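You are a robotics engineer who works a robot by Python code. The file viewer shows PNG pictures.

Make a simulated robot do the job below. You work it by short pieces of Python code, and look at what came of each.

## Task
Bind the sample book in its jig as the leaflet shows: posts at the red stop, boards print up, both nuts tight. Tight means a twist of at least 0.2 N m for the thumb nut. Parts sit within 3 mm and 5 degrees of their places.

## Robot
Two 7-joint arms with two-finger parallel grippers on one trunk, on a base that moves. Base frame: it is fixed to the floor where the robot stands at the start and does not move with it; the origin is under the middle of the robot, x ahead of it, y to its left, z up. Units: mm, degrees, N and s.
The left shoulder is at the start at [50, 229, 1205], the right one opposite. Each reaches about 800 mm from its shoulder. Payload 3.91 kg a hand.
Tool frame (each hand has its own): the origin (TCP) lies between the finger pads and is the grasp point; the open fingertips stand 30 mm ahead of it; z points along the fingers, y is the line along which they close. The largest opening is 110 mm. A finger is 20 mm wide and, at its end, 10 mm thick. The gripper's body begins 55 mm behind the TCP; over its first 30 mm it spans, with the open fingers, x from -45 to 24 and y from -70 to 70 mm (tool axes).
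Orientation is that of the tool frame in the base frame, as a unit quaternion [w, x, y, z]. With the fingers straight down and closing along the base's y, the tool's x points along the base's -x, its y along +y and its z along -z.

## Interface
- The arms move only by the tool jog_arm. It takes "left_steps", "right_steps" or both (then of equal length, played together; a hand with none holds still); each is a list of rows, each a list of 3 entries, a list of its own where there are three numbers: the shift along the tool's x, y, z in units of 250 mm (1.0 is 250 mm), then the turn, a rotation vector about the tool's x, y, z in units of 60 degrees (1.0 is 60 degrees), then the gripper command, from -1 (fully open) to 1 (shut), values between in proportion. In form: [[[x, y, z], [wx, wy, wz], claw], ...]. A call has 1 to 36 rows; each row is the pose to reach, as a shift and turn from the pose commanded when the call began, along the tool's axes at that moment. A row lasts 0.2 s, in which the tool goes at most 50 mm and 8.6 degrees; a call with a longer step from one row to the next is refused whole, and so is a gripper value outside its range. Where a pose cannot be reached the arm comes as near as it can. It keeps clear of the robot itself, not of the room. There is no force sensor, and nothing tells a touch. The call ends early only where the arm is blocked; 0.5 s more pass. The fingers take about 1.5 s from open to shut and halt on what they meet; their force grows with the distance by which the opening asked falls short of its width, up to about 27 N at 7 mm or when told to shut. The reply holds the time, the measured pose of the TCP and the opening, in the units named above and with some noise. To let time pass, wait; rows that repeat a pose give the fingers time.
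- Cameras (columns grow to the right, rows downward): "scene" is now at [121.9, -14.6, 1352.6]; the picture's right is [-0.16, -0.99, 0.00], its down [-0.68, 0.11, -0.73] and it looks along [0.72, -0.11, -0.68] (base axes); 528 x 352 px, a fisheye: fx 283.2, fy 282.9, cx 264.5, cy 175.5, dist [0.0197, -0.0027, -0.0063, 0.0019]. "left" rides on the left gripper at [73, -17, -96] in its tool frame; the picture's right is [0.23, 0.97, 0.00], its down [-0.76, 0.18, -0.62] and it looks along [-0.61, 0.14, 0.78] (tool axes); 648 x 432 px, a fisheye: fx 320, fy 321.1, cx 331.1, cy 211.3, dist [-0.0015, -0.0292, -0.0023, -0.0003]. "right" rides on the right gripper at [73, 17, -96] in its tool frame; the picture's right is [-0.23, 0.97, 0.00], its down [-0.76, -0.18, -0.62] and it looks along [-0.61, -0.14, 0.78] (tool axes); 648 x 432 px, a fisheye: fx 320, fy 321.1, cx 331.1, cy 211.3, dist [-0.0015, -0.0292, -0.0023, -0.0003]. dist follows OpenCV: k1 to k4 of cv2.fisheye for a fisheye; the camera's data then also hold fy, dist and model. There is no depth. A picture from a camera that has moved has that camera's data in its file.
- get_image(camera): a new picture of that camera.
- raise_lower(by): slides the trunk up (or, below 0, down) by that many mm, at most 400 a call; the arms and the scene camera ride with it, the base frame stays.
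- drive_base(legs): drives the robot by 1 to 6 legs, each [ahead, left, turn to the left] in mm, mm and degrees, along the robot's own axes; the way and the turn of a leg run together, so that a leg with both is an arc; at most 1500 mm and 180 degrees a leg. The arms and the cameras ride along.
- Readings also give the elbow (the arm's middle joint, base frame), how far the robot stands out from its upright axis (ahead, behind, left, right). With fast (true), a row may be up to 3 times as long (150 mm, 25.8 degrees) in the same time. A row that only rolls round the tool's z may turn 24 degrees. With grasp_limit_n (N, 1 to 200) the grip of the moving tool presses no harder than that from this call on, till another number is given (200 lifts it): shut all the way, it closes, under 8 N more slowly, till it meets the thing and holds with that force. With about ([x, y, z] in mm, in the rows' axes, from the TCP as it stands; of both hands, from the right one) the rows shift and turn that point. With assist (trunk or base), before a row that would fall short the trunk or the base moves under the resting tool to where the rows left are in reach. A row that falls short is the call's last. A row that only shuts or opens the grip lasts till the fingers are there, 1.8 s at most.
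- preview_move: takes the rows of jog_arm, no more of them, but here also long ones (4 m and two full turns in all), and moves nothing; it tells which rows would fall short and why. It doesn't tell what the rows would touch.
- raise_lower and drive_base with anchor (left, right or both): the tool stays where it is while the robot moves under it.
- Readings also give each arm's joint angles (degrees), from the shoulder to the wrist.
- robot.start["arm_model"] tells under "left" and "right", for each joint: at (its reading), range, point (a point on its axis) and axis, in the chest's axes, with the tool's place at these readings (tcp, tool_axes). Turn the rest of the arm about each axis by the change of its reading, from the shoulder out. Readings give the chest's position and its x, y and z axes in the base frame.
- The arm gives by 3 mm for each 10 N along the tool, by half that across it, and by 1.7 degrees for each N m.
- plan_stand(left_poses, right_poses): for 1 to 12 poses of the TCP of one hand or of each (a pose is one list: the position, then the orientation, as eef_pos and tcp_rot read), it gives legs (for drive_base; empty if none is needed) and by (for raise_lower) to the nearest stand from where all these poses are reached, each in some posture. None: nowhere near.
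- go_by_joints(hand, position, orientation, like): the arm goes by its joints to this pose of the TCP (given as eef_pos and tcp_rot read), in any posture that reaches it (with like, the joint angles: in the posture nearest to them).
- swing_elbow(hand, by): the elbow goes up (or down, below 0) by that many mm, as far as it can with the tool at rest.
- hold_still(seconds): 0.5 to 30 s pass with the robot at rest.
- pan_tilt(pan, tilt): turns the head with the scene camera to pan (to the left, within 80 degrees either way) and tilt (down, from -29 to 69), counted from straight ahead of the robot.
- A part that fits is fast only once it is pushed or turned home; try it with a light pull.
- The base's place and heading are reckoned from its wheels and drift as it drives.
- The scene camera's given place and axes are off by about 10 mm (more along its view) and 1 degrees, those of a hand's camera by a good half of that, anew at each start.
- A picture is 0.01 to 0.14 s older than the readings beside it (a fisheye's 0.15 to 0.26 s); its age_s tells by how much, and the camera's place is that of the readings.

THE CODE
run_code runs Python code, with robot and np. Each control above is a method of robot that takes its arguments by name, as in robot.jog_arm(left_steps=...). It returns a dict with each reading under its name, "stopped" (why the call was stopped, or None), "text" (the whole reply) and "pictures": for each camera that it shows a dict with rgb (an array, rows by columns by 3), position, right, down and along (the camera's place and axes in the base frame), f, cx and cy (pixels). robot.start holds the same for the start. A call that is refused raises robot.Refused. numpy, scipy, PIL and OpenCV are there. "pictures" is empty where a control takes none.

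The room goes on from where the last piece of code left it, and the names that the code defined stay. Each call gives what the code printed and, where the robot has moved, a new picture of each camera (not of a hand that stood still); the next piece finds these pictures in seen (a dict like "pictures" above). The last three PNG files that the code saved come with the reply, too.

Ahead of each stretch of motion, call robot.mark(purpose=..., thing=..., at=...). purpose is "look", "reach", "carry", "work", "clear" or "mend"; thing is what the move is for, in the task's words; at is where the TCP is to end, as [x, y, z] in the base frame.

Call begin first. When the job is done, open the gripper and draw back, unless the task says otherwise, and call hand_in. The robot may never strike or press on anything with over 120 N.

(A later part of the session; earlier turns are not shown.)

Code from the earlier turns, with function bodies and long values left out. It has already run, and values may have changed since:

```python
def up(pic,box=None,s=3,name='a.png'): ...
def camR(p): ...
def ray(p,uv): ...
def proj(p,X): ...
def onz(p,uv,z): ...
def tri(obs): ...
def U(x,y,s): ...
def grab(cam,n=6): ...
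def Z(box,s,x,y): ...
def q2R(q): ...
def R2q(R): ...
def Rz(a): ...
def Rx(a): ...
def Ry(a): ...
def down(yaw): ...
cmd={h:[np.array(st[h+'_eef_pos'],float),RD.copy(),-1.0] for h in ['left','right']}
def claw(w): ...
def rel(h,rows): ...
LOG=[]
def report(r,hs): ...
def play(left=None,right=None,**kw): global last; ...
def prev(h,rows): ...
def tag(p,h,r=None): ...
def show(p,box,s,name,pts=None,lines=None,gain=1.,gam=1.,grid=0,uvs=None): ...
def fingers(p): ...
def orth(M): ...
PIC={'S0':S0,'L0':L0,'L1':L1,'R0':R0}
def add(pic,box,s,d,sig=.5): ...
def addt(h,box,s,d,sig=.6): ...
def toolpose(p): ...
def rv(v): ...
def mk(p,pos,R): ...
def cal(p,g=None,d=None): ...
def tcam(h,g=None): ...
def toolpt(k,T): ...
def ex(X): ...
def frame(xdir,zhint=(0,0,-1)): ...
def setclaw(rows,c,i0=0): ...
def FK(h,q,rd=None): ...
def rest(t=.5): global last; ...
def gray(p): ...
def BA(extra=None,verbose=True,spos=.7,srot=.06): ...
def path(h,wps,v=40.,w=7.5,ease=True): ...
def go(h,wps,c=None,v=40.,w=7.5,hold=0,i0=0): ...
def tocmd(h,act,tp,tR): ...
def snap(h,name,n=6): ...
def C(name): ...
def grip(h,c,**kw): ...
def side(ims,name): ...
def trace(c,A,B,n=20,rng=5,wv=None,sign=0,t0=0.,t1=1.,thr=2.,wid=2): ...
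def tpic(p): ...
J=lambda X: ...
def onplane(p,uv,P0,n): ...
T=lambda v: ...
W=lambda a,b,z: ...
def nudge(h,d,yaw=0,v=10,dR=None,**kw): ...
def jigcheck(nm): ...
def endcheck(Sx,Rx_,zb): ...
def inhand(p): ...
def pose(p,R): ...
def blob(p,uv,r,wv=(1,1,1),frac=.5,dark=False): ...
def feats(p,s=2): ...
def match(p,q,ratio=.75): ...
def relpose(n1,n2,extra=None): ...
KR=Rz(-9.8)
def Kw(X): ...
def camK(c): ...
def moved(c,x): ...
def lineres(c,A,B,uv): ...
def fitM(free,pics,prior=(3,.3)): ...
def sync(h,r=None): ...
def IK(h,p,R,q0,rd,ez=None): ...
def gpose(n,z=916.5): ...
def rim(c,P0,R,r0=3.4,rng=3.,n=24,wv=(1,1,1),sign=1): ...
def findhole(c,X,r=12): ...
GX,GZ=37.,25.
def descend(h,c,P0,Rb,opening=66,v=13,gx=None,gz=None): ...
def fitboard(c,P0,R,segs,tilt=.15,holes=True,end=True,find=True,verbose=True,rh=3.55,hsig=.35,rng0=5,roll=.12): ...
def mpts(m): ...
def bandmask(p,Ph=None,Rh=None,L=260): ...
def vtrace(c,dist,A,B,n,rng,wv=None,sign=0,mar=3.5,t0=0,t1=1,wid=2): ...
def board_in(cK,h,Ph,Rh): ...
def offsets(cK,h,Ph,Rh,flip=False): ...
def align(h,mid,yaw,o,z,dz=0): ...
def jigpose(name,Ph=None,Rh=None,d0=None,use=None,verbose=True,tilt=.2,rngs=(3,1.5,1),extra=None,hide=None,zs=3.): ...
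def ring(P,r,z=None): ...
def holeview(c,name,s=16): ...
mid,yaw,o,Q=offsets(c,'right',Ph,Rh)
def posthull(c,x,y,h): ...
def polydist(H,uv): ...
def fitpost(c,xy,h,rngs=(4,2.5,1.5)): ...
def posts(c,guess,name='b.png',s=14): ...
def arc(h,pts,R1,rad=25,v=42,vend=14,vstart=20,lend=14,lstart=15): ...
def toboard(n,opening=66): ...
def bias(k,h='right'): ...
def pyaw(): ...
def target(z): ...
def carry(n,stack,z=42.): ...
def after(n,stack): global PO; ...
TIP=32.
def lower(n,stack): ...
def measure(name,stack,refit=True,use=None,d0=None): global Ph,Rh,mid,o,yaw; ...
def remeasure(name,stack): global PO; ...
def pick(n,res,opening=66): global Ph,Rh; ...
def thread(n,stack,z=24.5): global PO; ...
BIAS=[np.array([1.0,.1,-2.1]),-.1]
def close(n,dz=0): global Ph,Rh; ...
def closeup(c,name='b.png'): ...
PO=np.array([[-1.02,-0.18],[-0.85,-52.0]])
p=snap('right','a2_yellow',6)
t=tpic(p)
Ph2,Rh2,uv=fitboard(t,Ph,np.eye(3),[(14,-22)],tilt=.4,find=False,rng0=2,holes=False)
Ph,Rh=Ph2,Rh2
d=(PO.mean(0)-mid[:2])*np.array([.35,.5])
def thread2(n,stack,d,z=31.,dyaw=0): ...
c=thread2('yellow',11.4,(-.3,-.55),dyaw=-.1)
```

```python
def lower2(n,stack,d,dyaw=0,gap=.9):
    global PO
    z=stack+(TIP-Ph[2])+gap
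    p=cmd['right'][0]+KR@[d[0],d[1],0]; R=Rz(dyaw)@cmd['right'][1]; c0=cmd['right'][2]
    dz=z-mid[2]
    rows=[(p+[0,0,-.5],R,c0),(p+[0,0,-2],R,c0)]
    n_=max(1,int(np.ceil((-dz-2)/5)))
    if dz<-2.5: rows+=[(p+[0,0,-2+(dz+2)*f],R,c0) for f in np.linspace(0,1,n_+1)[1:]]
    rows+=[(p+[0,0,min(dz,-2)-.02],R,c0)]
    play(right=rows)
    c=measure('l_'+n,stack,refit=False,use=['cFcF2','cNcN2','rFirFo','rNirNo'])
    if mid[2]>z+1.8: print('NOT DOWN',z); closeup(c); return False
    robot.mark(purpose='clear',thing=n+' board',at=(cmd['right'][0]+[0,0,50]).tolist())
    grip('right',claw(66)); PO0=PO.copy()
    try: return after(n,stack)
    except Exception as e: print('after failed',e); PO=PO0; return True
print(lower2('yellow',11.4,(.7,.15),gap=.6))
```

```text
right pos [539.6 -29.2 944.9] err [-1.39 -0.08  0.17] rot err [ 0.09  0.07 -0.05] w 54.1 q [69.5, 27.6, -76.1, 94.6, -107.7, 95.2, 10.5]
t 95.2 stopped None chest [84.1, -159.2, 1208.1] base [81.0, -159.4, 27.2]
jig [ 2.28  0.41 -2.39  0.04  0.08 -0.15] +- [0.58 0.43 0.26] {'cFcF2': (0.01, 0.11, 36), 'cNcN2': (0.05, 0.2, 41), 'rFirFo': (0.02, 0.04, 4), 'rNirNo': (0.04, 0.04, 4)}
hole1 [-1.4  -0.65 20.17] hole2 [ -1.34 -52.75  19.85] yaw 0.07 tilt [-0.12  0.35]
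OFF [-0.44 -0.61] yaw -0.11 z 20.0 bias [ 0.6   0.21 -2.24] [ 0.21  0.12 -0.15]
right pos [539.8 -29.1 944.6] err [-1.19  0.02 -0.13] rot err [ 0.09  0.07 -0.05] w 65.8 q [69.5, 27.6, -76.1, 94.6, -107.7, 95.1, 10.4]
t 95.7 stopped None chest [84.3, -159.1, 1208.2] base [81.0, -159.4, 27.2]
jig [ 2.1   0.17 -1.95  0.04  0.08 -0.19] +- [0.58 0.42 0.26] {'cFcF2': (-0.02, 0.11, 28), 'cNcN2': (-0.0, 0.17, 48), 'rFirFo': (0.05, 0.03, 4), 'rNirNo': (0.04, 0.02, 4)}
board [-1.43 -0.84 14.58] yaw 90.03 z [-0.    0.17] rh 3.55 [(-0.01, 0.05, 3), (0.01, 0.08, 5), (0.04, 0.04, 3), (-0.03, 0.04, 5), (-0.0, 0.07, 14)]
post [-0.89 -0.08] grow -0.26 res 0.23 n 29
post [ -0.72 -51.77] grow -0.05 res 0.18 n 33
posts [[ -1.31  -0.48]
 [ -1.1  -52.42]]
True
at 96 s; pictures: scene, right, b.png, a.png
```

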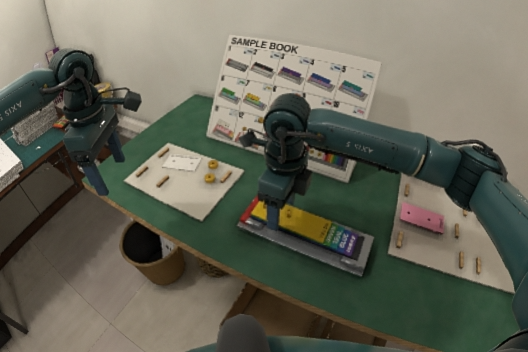

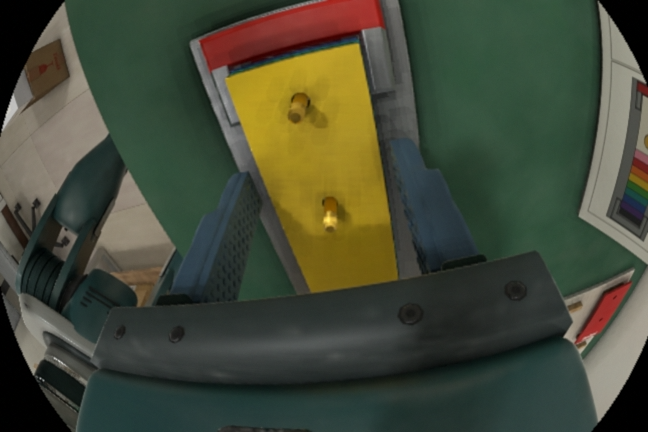

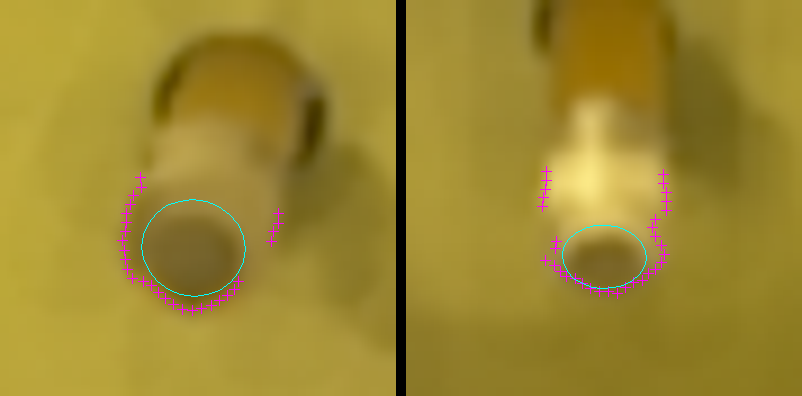

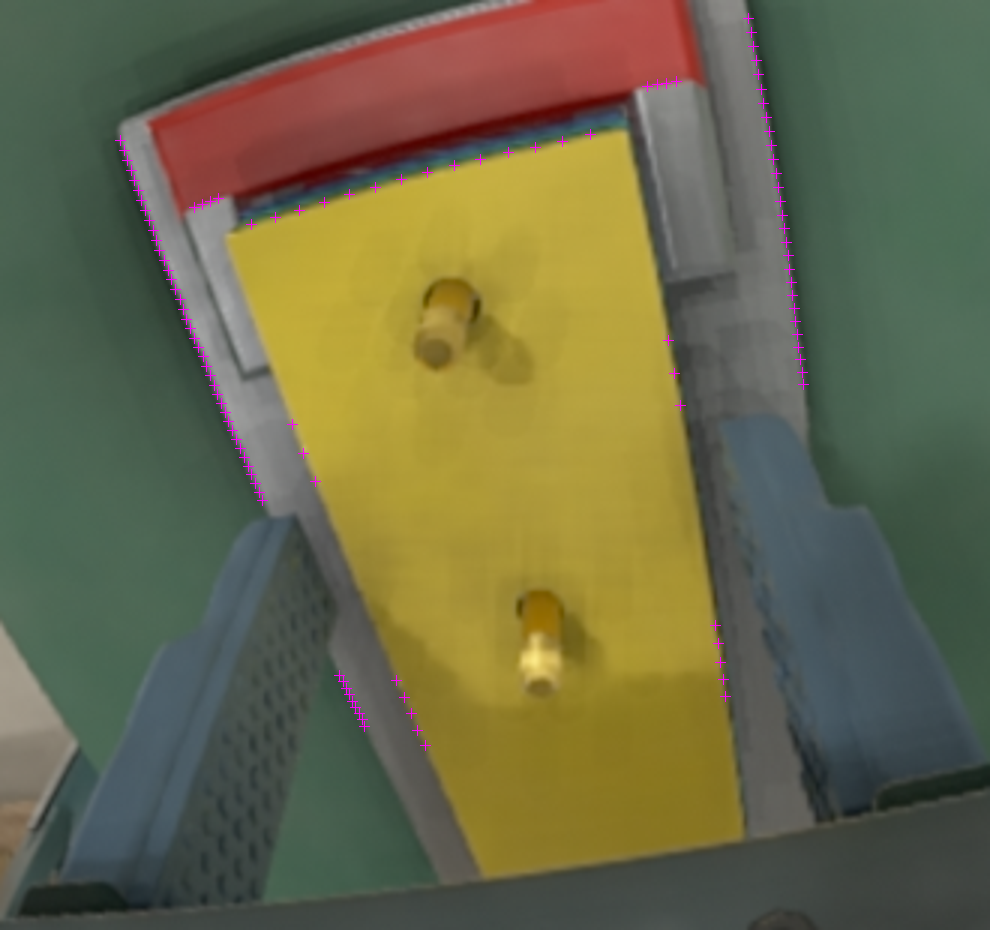

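```python
BIAS[0]=np.array([.8,.35,-2.2])
res=toboard('orange')
```

```text
right pos [ 687.1 -563.1  953.5] err [-0.19 -0.42  0.5 ] rot err [ 0.32 -0.02 -0.08] w 65.8 q [55.3, 89.0, -67.0, 73.9, -87.1, 78.6, -70.7]
t 99.6 stopped None chest [84.3, -159.1, 1208.2] base [81.0, -159.4, 27.2]
board [ 691.1  -524.61  890.81] yaw 82.05 z [0.03 0.06] rh 3.59 [(0.02, 0.06, 13), (0.1, 0.06, 3), (0.08, 0.06, 13), (0.15, 0.05, 3), (-0.01, 0.1, 14), (0.03, 0.07, 24), (-0.1, 0.24, 24)]
in tool [38.56 -1.17 62.77]
at 100 s; pictures: scene, right, a.png
```

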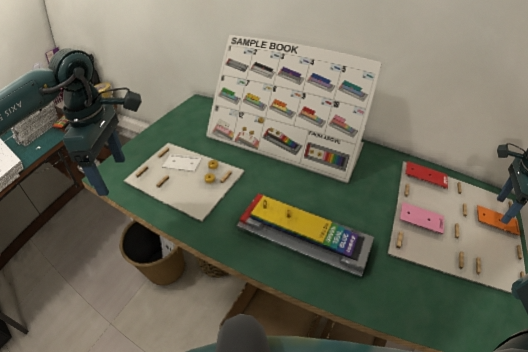

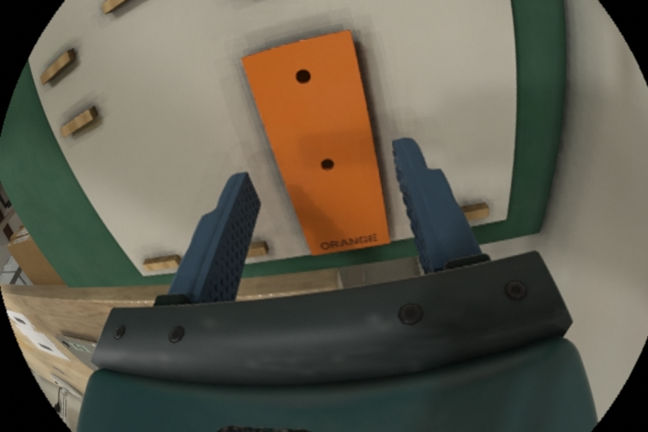

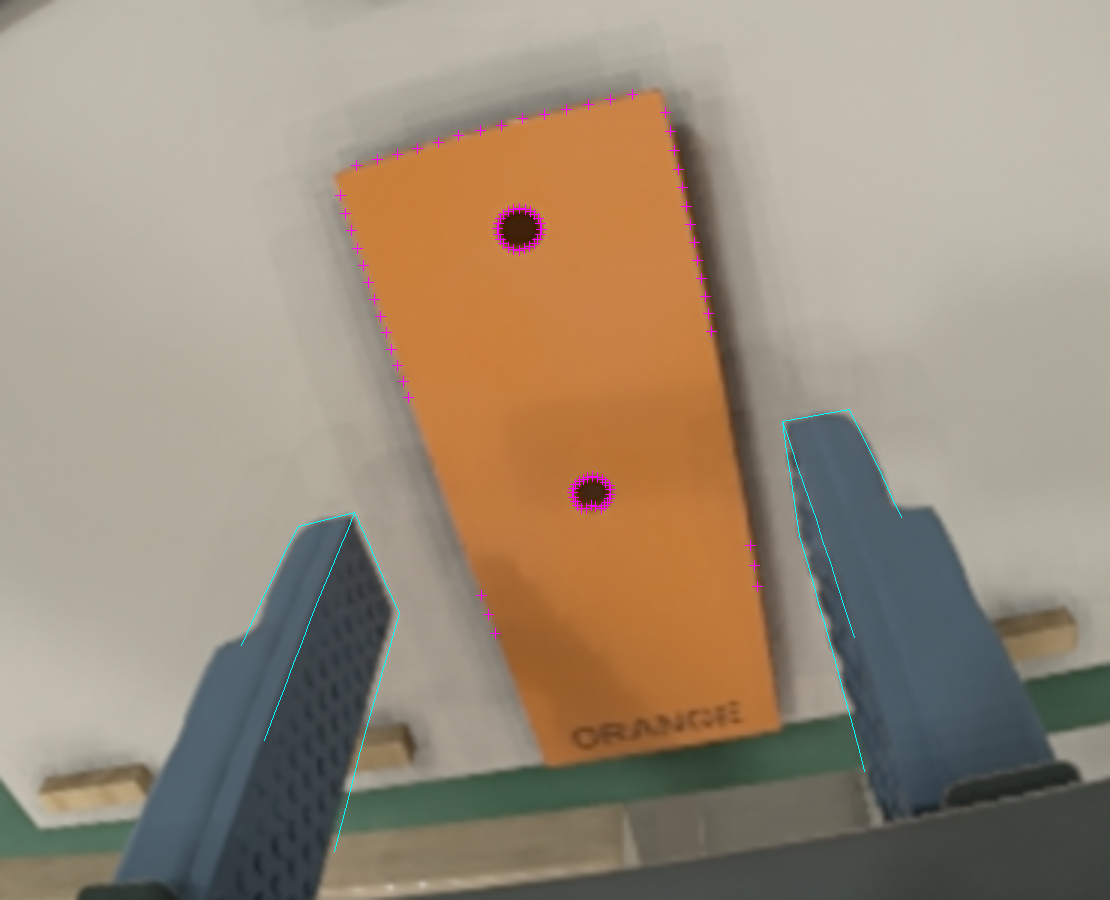

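```python
def pick(n,res,opening=66,gz=27.0):
    global Ph,Rh
    c,P0,Rb=res
    descend('right',c,P0+Rb[:,1]*1.2,Rb,opening,v=15,gz=gz)
    t=tpic(snap('right','g_'+n,4)); fre=[(14,-22)]+([(-62,-85)] if n not in ('pink','red','orange') else [(-62,-74)])
    Ph,Rh,uv=fitboard(t,(GX,0,GZ),np.eye(3),fre,tilt=.4)
    if not(23.8<Ph[2]<28.6) or abs(Ph[1])>3.5:
        show(t,(150,0,480,310),3,'a.png',uvs=uv,gam=.7); print('NOT CLOSED'); return False
    return close(n)
def carry(n,stack,z=41.):
    tp,tR=target(z); p=cmd['right'][0]; zc=tp[2]+34
    robot.mark(purpose='carry',thing=n+' board',at=[float(tp[0]),float(tp[1]),float(tp[2]-z+stack+6)])
    rows=go('right',arc('right',[[p[0],p[1],p[2]+45],[tp[0],tp[1],zc],tp],tR,rad=20,v=42,vend=9,lend=16))
    rr=robot.preview_move(right_steps=rel('right',rows))
    if 'every row' not in rr['text']: print(rr['text']); return None
    play(right=rows); return measure('a_'+n,stack)
if pick('orange',res): c=carry('orange',14.5,z=40.5)
```

```text
right pos [ 686.6 -560.9  916.9] err [-0.76  0.1  -0.41] rot err [ 0.09  0.08 -0.09] w 65.8 q [52.0, 87.1, -69.2, 72.3, -86.3, 73.1, -70.3]
t 100.8 stopped None chest [84.3, -159.1, 1208.2] base [81.0, -159.4, 27.2]
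board [37.28  0.36 24.26] yaw -0.22 z [-0.1   0.04] rh 3.64 [(0.03, 0.04, 12), (0.09, 0.07, 4), (0.04, 0.05, 12), (0.0, 0.05, 4), (-0.03, 0.1, 14), (-0.0, 0.13, 24), (-0.01, 0.08, 24)]
right pos [ 687.  -560.8  916.8] err [-0.36  0.2  -0.51] rot err [ 0.09  0.08 -0.09] w 53.8 q [51.9, 87.0, -69.1, 72.2, -86.3, 73.1, -70.3]
t 101.7 stopped None chest [84.3, -159.1, 1208.2] base [81.0, -159.4, 27.2]
board [37.18 -0.63 22.08] yaw -0.28 z [-0.    0.04] rh 3.68 [(0.04, 0.04, 12), (0.06, 0.06, 12), (-0.04, 0.11, 14), (-0.0, 0.06, 24), (0.0, 0.07, 24)]
right pos [541.2 -29.9 963.4] err [ 0.27 -0.09  0.12] rot err [0.01 0.16 0.1 ] w 53.8 q [72.0, 27.8, -75.9, 95.3, -105.3, 96.8, 11.6]
t 106.0 stopped None chest [83.2, -158.6, 1207.1] base [81.0, -159.4, 27.2]
board [37.32 -0.63 21.93] yaw -0.29 z [-0.02  0.03] rh 3.65 [(-0.0, 0.04, 12), (-0.01, 0.1, 12), (-0.02, 0.13, 14), (-0.04, 0.2, 24), (-0.02, 0.09, 24)]
jig [ 1.61  0.79 -1.45  0.14  0.07 -0.07] +- [0.64 0.54 0.28] {'cFcF2': (0.01, 0.09, 39), 'cNcN2': (0.0, 0.04, 12), 'rFirNi': (0.07, 0.06, 16), 'rFirFo': (0.01, 0.03, 4), 'rNirNo': (-0.08, 0.03, 4)}
hole1 [-0.43  0.44 41.44] hole2 [ -0.23 -51.66  41.37] yaw 0.22 tilt [-0.04  0.08]
OFF [0.87 0.84] yaw -0.01 z 41.4 bias [ 1.69  1.   -1.48] [ 0.11  0.07 -0.12]
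at 106 s; pictures: scene, right, c.png, a.png
```

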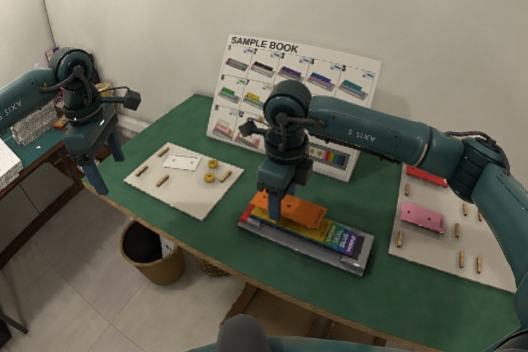

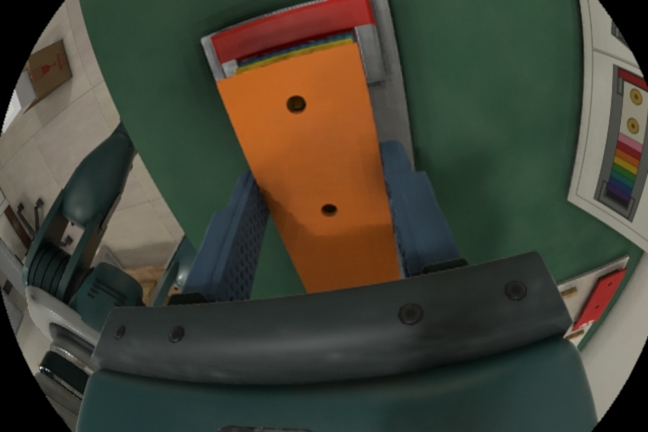

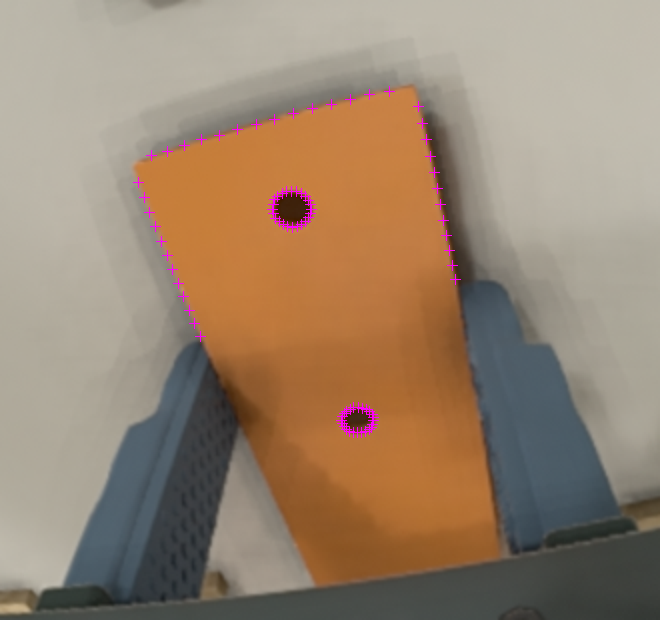

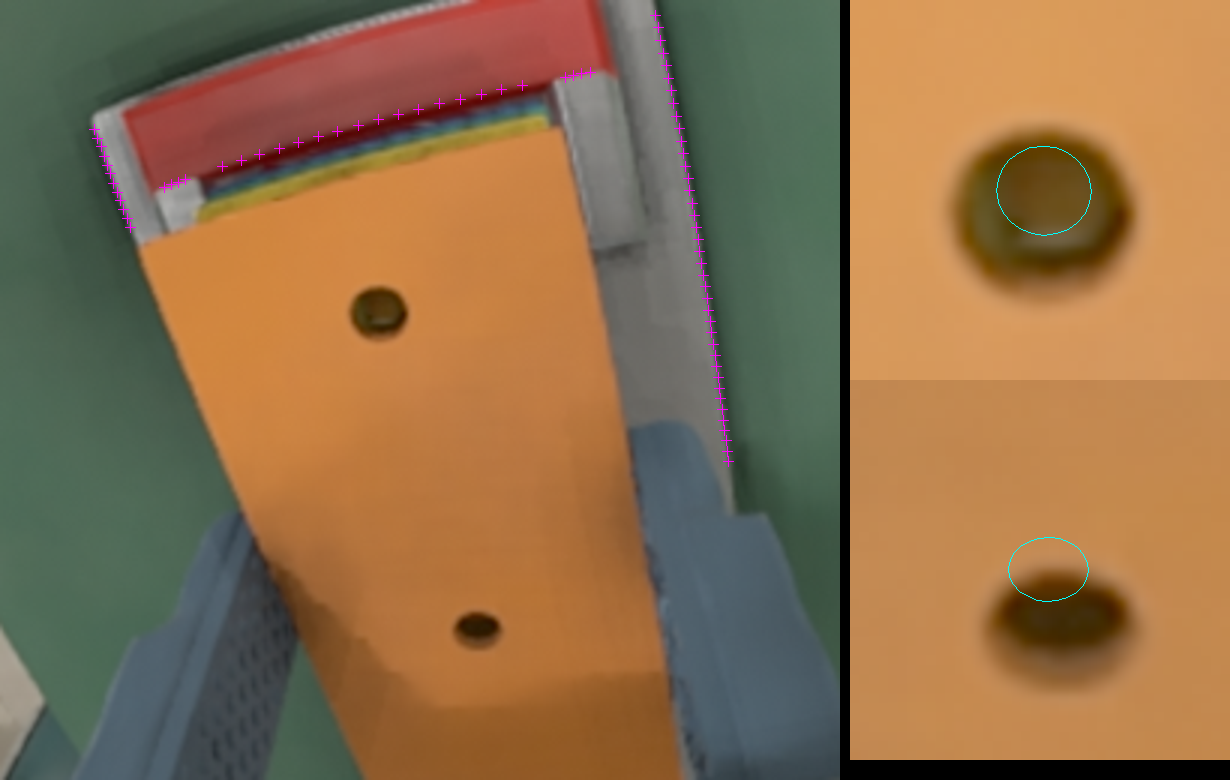

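```python
c=thread2('orange',14.5,(0.0,-.4),z=31.2)
```

```text
right pos [541.9 -29.6 952.1] err [ 1.04  0.6  -0.98] rot err [0.01 0.16 0.1 ] w 53.8 q [71.0, 27.7, -76.6, 94.8, -106.3, 95.6, 11.2]
t 107.1 stopped None chest [83.2, -158.6, 1207.1] base [81.0, -159.4, 27.2]
jig [ 1.17 -0.4  -1.89  0.07  0.07 -0.15] +- [0.6  0.46 0.28] {'cFcF2': (0.01, 0.11, 38), 'cNcN2': (-0.02, 0.16, 42), 'rFirNi': (0.08, 0.06, 16), 'rFirFo': (0.09, 0.02, 4), 'rNirNo': (-0.1, 0.02, 4)}
hole1 [-0.31 -0.49 29.67] hole2 [ -0.16 -52.59  29.77] yaw 0.17 tilt [-0.07 -0.11]
OFF [ 0.97 -0.1 ] yaw -0.06 z 29.7 bias [ 1.79  0.54 -2.93] [-0.09  0.09 -0.17]
at 107 s; pictures: scene, right, a.png, b.png
```

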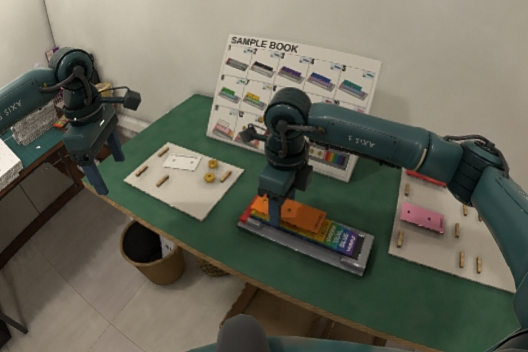

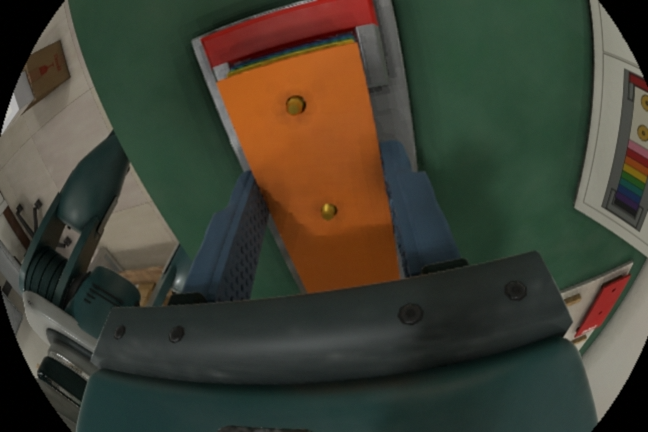

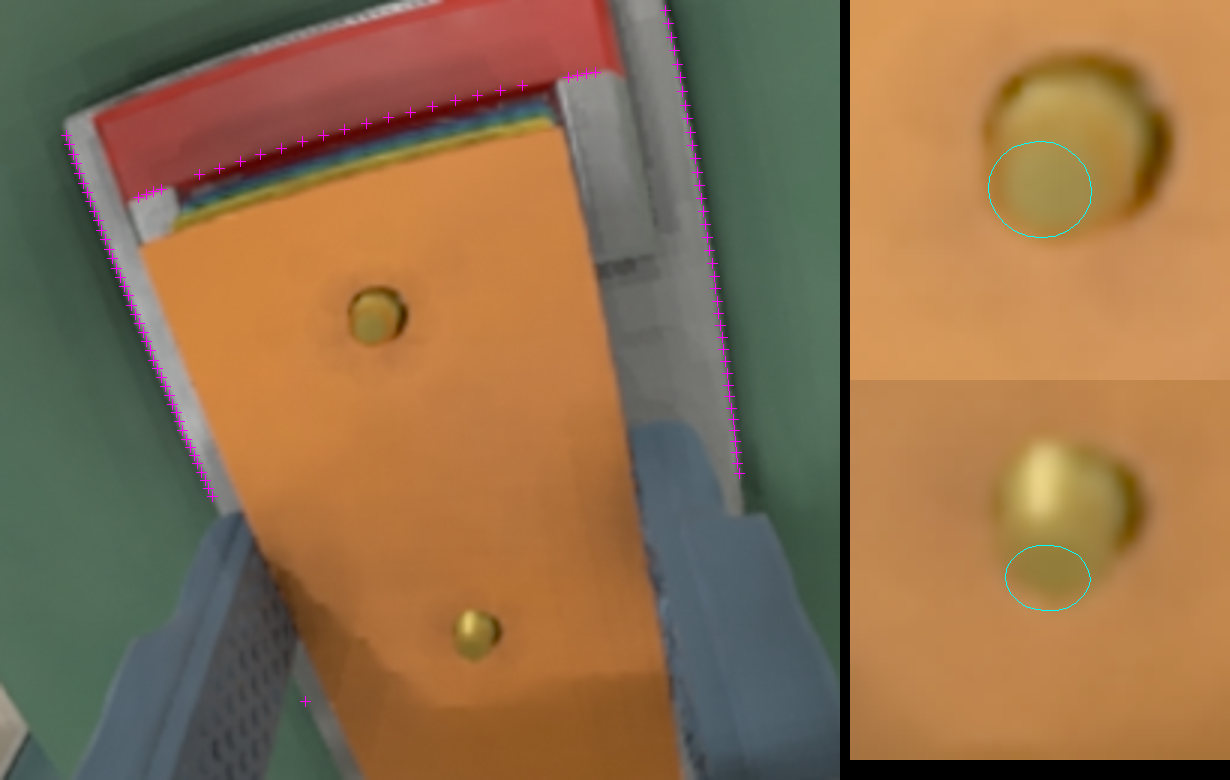

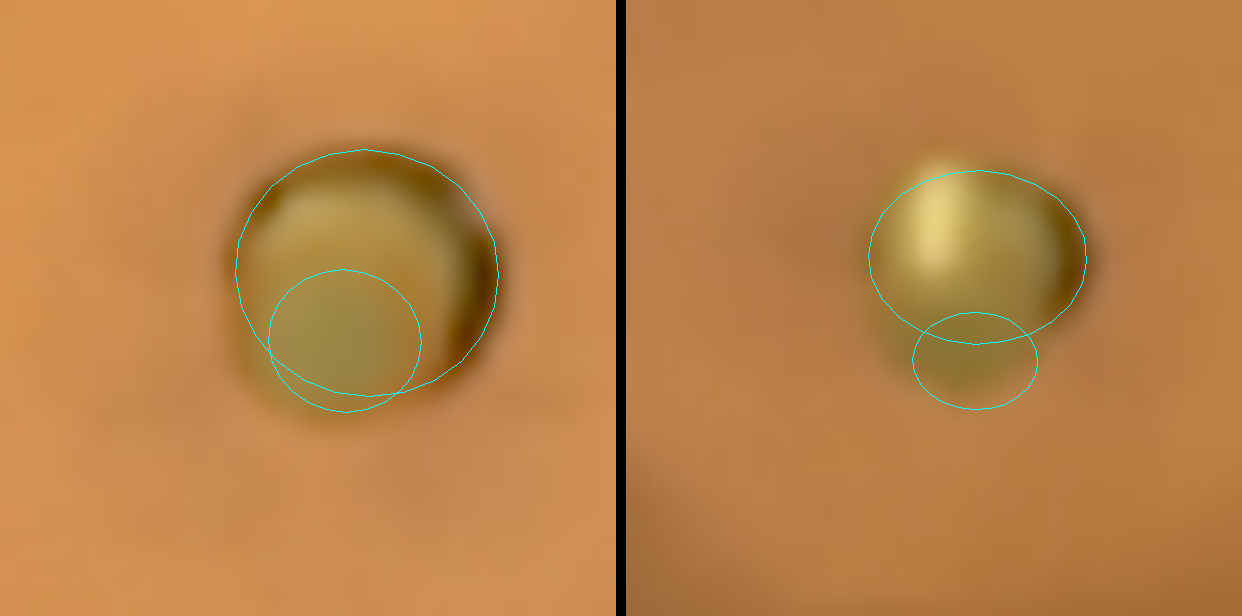

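```python
print(lower2('orange',14.5,(-.6,0.),gap=.4))
```

```text
right pos [539.3 -29.8 947.5] err [-0.97  0.3  -0.81] rot err [0.01 0.16 0.1 ] w 53.8 q [70.6, 27.8, -76.8, 95.0, -106.6, 95.3, 11.4]
t 108.1 stopped None chest [83.2, -158.6, 1207.1] base [81.0, -159.4, 27.2]
jig [ 3.3  -0.02 -0.38  0.05  0.07 -0.22] +- [0.6  0.45 0.27] {'cFcF2': (0.05, 0.13, 37), 'cNcN2': (0.02, 0.17, 41), 'rFirFo': (-0.0, 0.02, 4), 'rNirNo': (-0.01, 0.02, 4)}
hole1 [-0.76 -0.73 26.65] hole2 [ -0.66 -52.83  26.69] yaw 0.11 tilt [-0.05 -0.04]
OFF [ 0.49 -0.34] yaw -0.11 z 26.7 bias [ 1.89  0.27 -1.22] [-0.02  0.07 -0.22]
right pos [539.3 -29.9 947.5] err [-0.97  0.2  -0.81] rot err [0.01 0.16 0.1 ] w 66.0 q [70.6, 27.8, -76.8, 95.0, -106.6, 95.3, 11.4]
t 108.7 stopped None chest [83.2, -158.6, 1207.1] base [81.0, -159.4, 27.2]
jig [ 2.31 -0.35 -1.78  0.05  0.08 -0.18] +- [0.59 0.43 0.27] {'cFcF2': (0.01, 0.1, 29), 'cNcN2': (0.01, 0.17, 49), 'rFirFo': (0.05, 0.03, 4), 'rNirNo': (0.04, 0.01, 4)}
board [-0.39 -0.28 17.51] yaw 89.94 z [0.   0.21] rh 3.55 [(-0.04, 0.04, 3), (0.02, 0.04, 5), (0.02, 0.06, 3), (-0.01, 0.05, 5), (0.0, 0.03, 14)]
post [-0.7  -0.15] grow 0.09 res 0.19 n 34
post [ -0.52 -51.72] grow -0.16 res 0.16 n 32
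posts [[ -1.12  -0.55]
 [ -0.9  -52.37]]
True
at 109 s; pictures: scene, right, b.png, a.png
```

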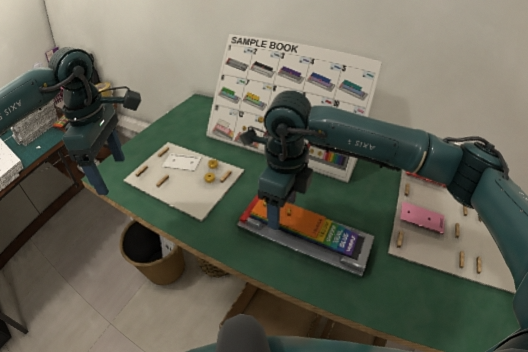

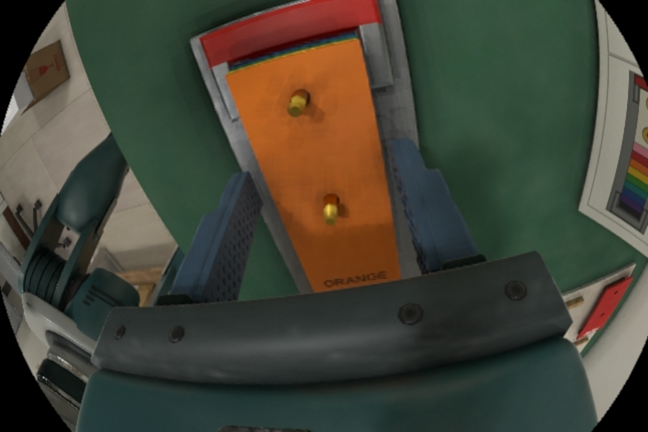

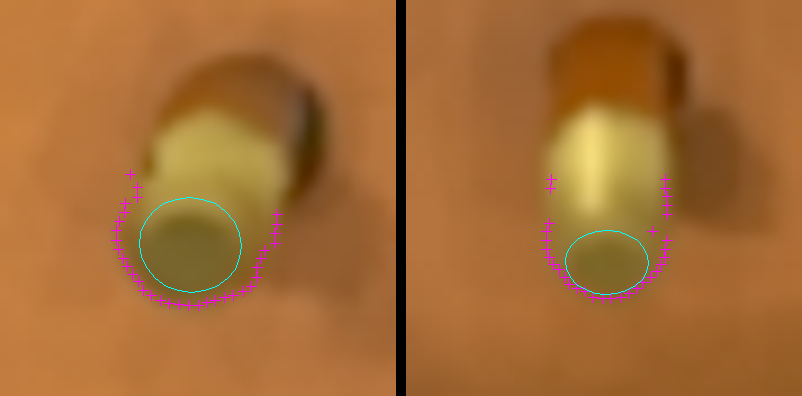

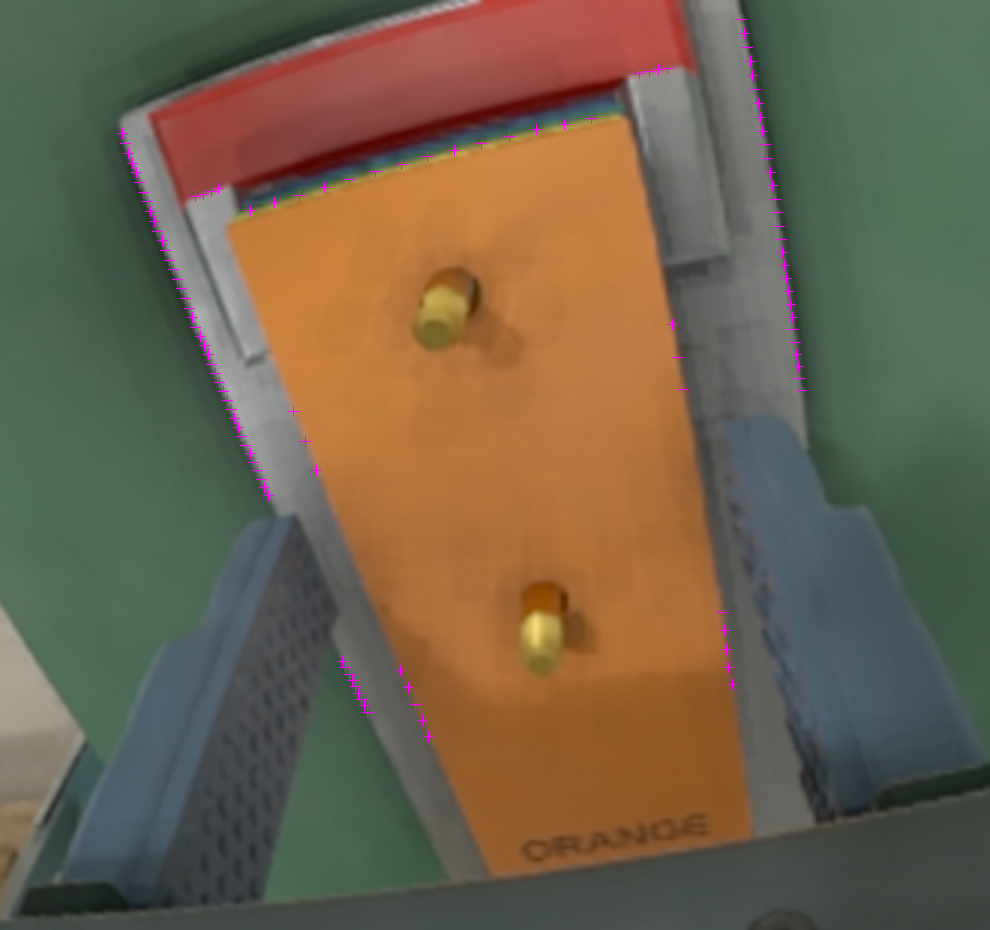

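```python
BIAS[0]=np.array([1.2,.4,-2.0])
res=toboard('red')
```

```text
right pos [ 800.5 -360.8  954.3] err [-0.34 -0.02  1.3 ] rot err [0.01 0.16 0.1 ] w 66.0 q [73.7, 52.2, -70.1, 48.9, -102.0, 88.7, -60.6]
t 112.2 stopped None chest [83.2, -158.6, 1207.1] base [81.0, -159.4, 27.2]
board [ 804.05 -322.86  893.44] yaw 82.08 z [0.04 0.02] rh 3.53 [(0.07, 0.03, 13), (0.12, 0.03, 3), (0.05, 0.03, 13), (-0.02, 0.04, 3), (0.15, 0.06, 14), (0.04, 0.08, 24), (-0.03, 0.07, 24)]
in tool [38.16 -1.09 60.82]
at 112 s; pictures: scene, right, a.png
```

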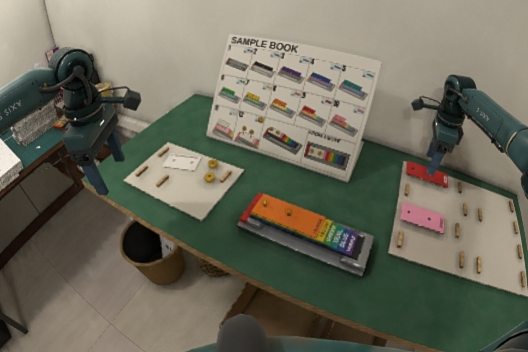

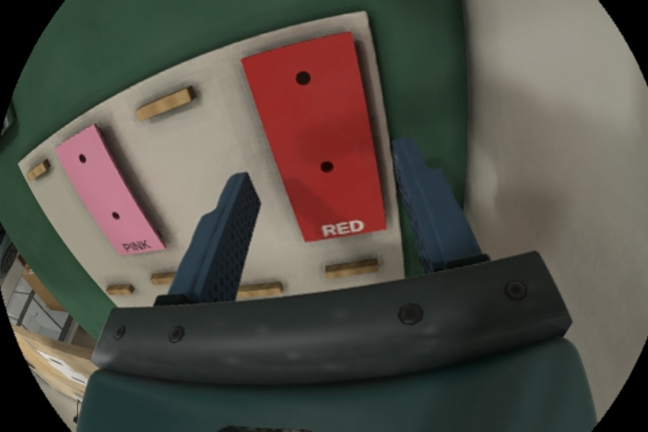

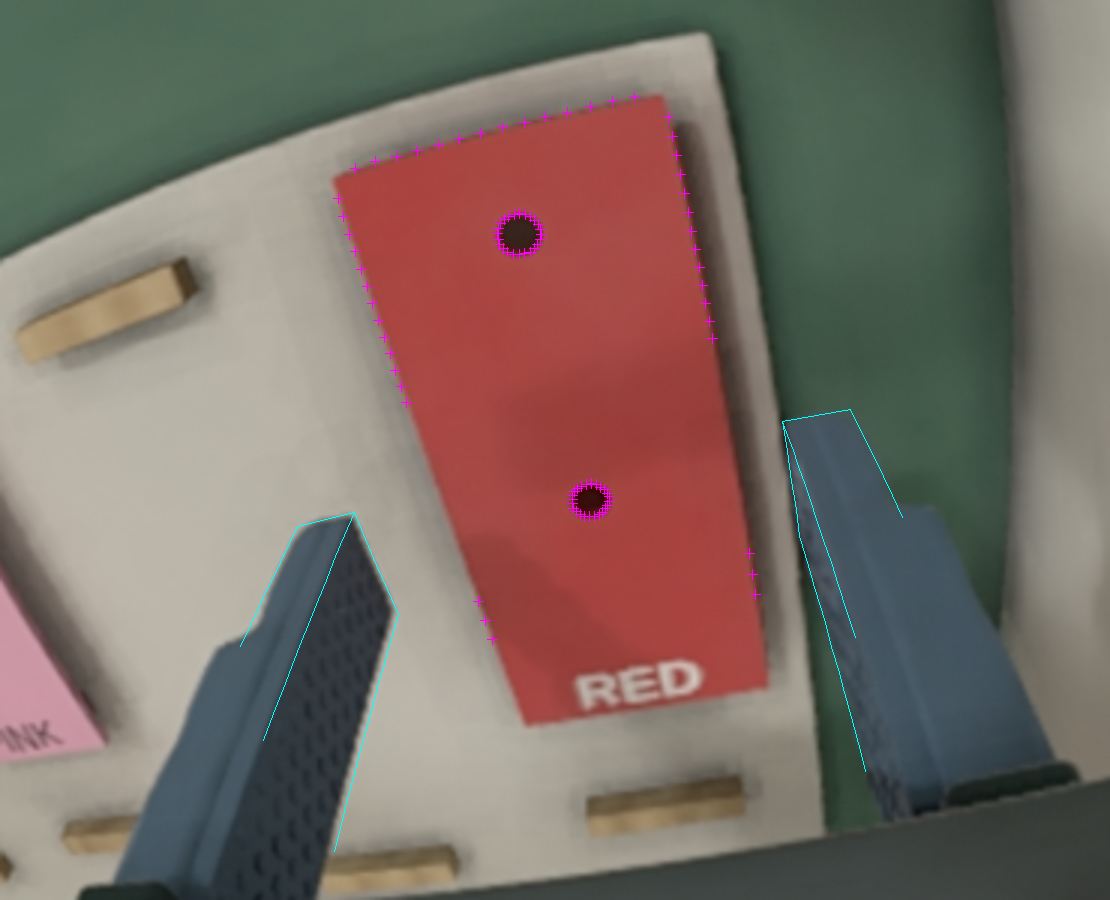

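```python
def pick(n,res,opening=66,gz=28.6):
    global Ph,Rh
    c,P0,Rb=res
    descend('right',c,P0+Rb[:,1]*1.2,Rb,opening,v=15,gz=gz)
    t=tpic(snap('right','g_'+n,4)); fre=[(14,-22)]+([(-62,-72)] if n!='pink' else [])
    Ph,Rh,uv=fitboard(t,(GX,0,27),np.eye(3),fre,tilt=.4)
    if not(23<Ph[2]<32.5) or abs(Ph[1])>3.5:
        show(t,(150,0,480,310),3,'a.png',uvs=uv,gam=.7); print('NOT CLOSED'); return False
    dz=0 if 26.6<Ph[2]<28.8 else (27.3-Ph[2] if Ph[2]<26.6 else 27.8-Ph[2])
    print('dz',dz); return close(n,dz)
if pick('red',res): c=carry('red',17.5,z=40.5)
```

```text
right pos [ 800.3 -359.8  921.3] err [-0.18 -0.15  0.56] rot err [0.01 0.16 0.09] w 66.0 q [70.5, 50.8, -70.4, 46.5, -101.8, 84.8, -60.7]
t 113.3 stopped None chest [83.2, -158.6, 1207.1] base [81.0, -159.4, 27.2]
board [36.64 -0.98 28.  ] yaw 0.08 z [0.2  0.09] rh 3.58 [(0.09, 0.02, 12), (0.2, 0.05, 3), (0.06, 0.02, 12), (0.06, 0.02, 3), (0.21, 0.18, 14), (0.03, 0.08, 24), (-0.03, 0.08, 24)]
dz 0
right pos [ 800.2 -359.5  921.3] err [-0.28  0.15  0.56] rot err [0.01 0.16 0.09] w 54.2 q [70.5, 50.8, -70.4, 46.6, -101.8, 84.8, -60.7]
t 114.3 stopped None chest [83.2, -158.6, 1207.1] base [81.0, -159.4, 27.2]
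board [36.52 -0.35 25.83] yaw 0.11 z [0.18 0.06] rh 3.58 [(0.09, 0.03, 12), (0.06, 0.03, 12), (0.12, 0.23, 14), (0.03, 0.09, 24), (-0.05, 0.13, 24)]
right pos [540.2 -30.1 968.7] err [-0.6  -0.92  1.79] rot err [ 0.15 -0.17 -0.07] w 54.2 q [72.3, 27.9, -75.8, 95.7, -105.2, 96.9, 11.6]
t 118.0 stopped None chest [82.8, -158.8, 1207.5] base [81.0, -159.4, 27.2]
board [36.64 -0.34 25.45] yaw 0.09 z [0.41 0.03] rh 3.56 [(-0.02, 0.03, 12), (0.0, 0.04, 12), (-0.06, 0.19, 14), (-0.02, 0.14, 24), (-0.01, 0.09, 24)]
jig [ 1.75  1.03 -1.97  0.14  0.06 -0.13] +- [0.66 0.55 0.29] {'cFcF2': (0.01, 0.09, 39), 'cNcN2': (0.05, 0.1, 13), 'rFirNi': (0.06, 0.06, 16), 'rFirFo': (0.06, 0.02, 4), 'rNirNo': (-0.09, 0.04, 4)}
hole1 [-1.11 -0.24 42.85] hole2 [ -1.02 -52.34  42.16] yaw 0.10 tilt [0.12 0.77]
OFF [-0.05  0.17] yaw -0.15 z 42.5 bias [ 1.06  0.3  -0.33] [ 0.35 -0.08 -0.27]
at 118 s; pictures: scene, right, c.png, a.png
```

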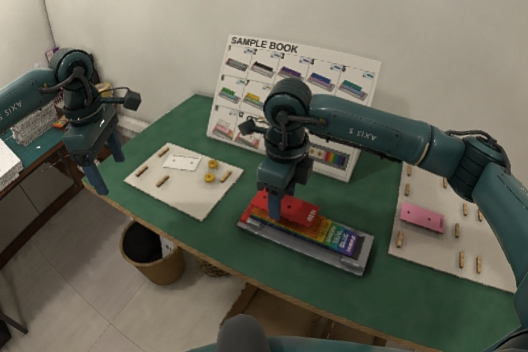

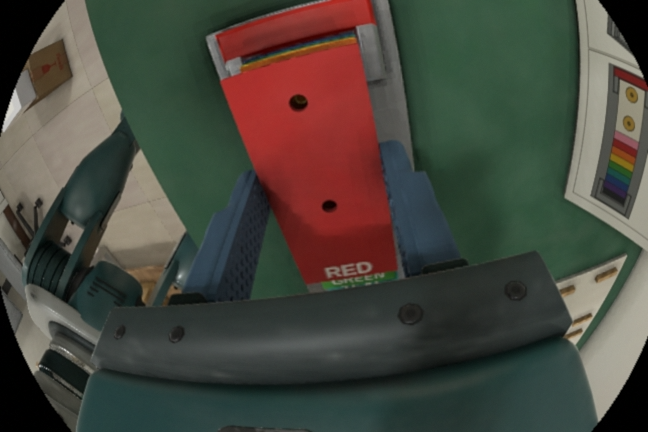

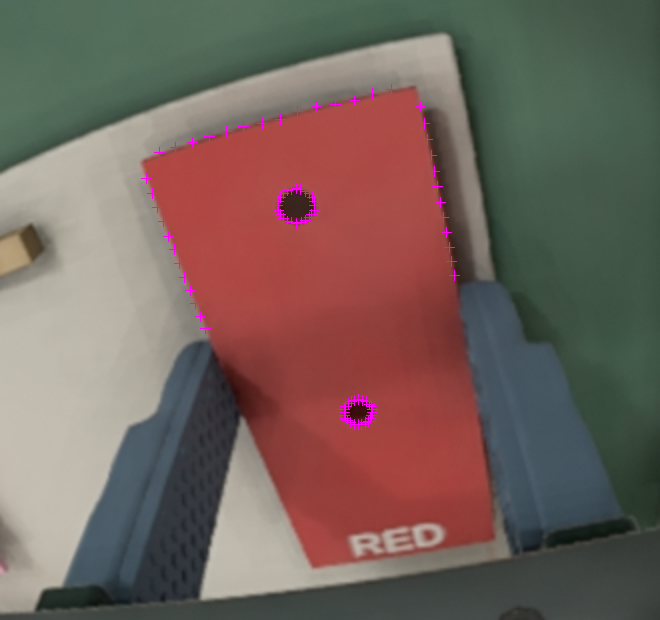

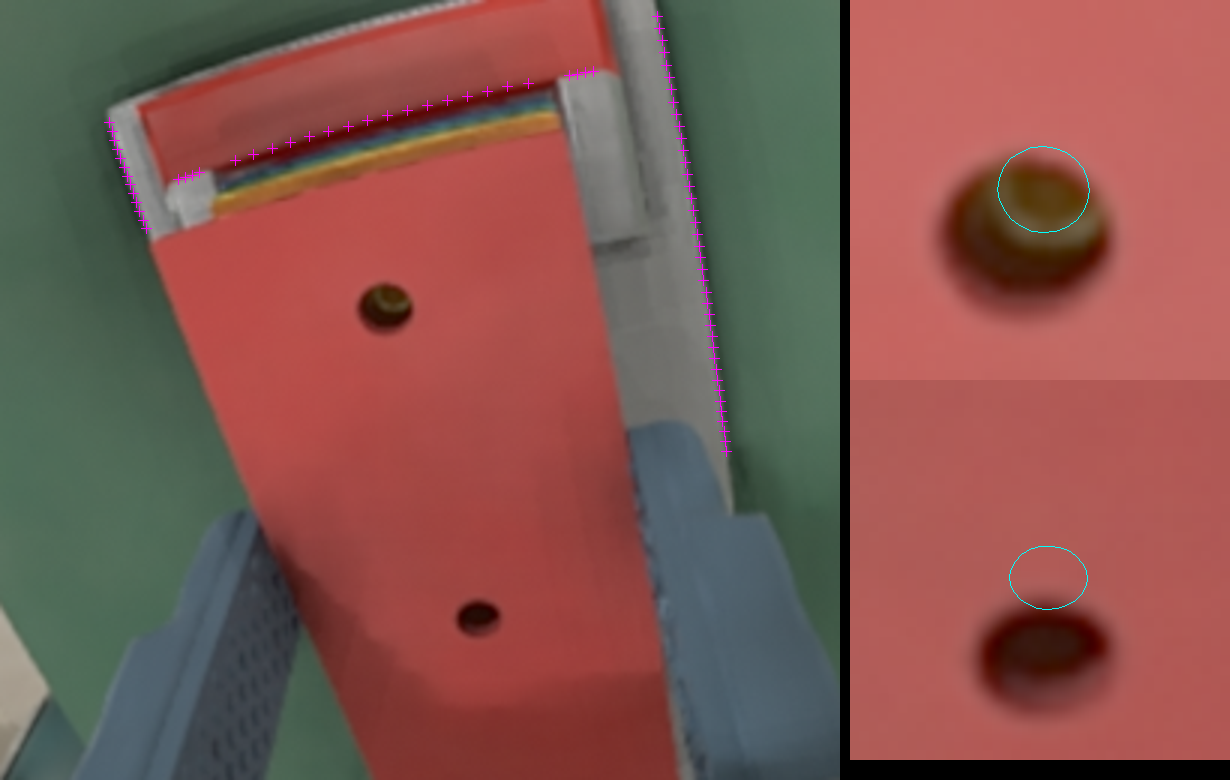

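```python
c=thread2('red',17.5,(0.2,-.1),z=32.5)
```

```text
right pos [540.4 -29.6 958.3] err [-0.58 -0.29  1.39] rot err [ 0.06 -0.25 -0.07] w 54.2 q [71.5, 27.8, -76.4, 95.3, -106.1, 95.9, 11.4]
t 119.5 stopped None chest [82.8, -158.7, 1207.5] base [81.0, -159.4, 27.2]
jig [ 1.22  0.55 -2.72  0.07  0.07 -0.1 ] +- [0.63 0.47 0.28] {'cFcF2': (-0.0, 0.11, 39), 'cNcN2': (-0.01, 0.16, 44), 'rFirNi': (0.1, 0.06, 16), 'rFirFo': (0.09, 0.02, 4), 'rNirNo': (-0.09, 0.01, 4)}
hole1 [-1.48 -0.39 31.69] hole2 [ -1.36 -52.49  31.14] yaw 0.12 tilt [0.23 0.61]
OFF [-0.41  0.02] yaw -0.13 z 31.4 bias [ 0.45  0.32 -1.38] [ 0.19 -0.2  -0.25]
at 119 s; pictures: scene, right, a.png, b.png
```

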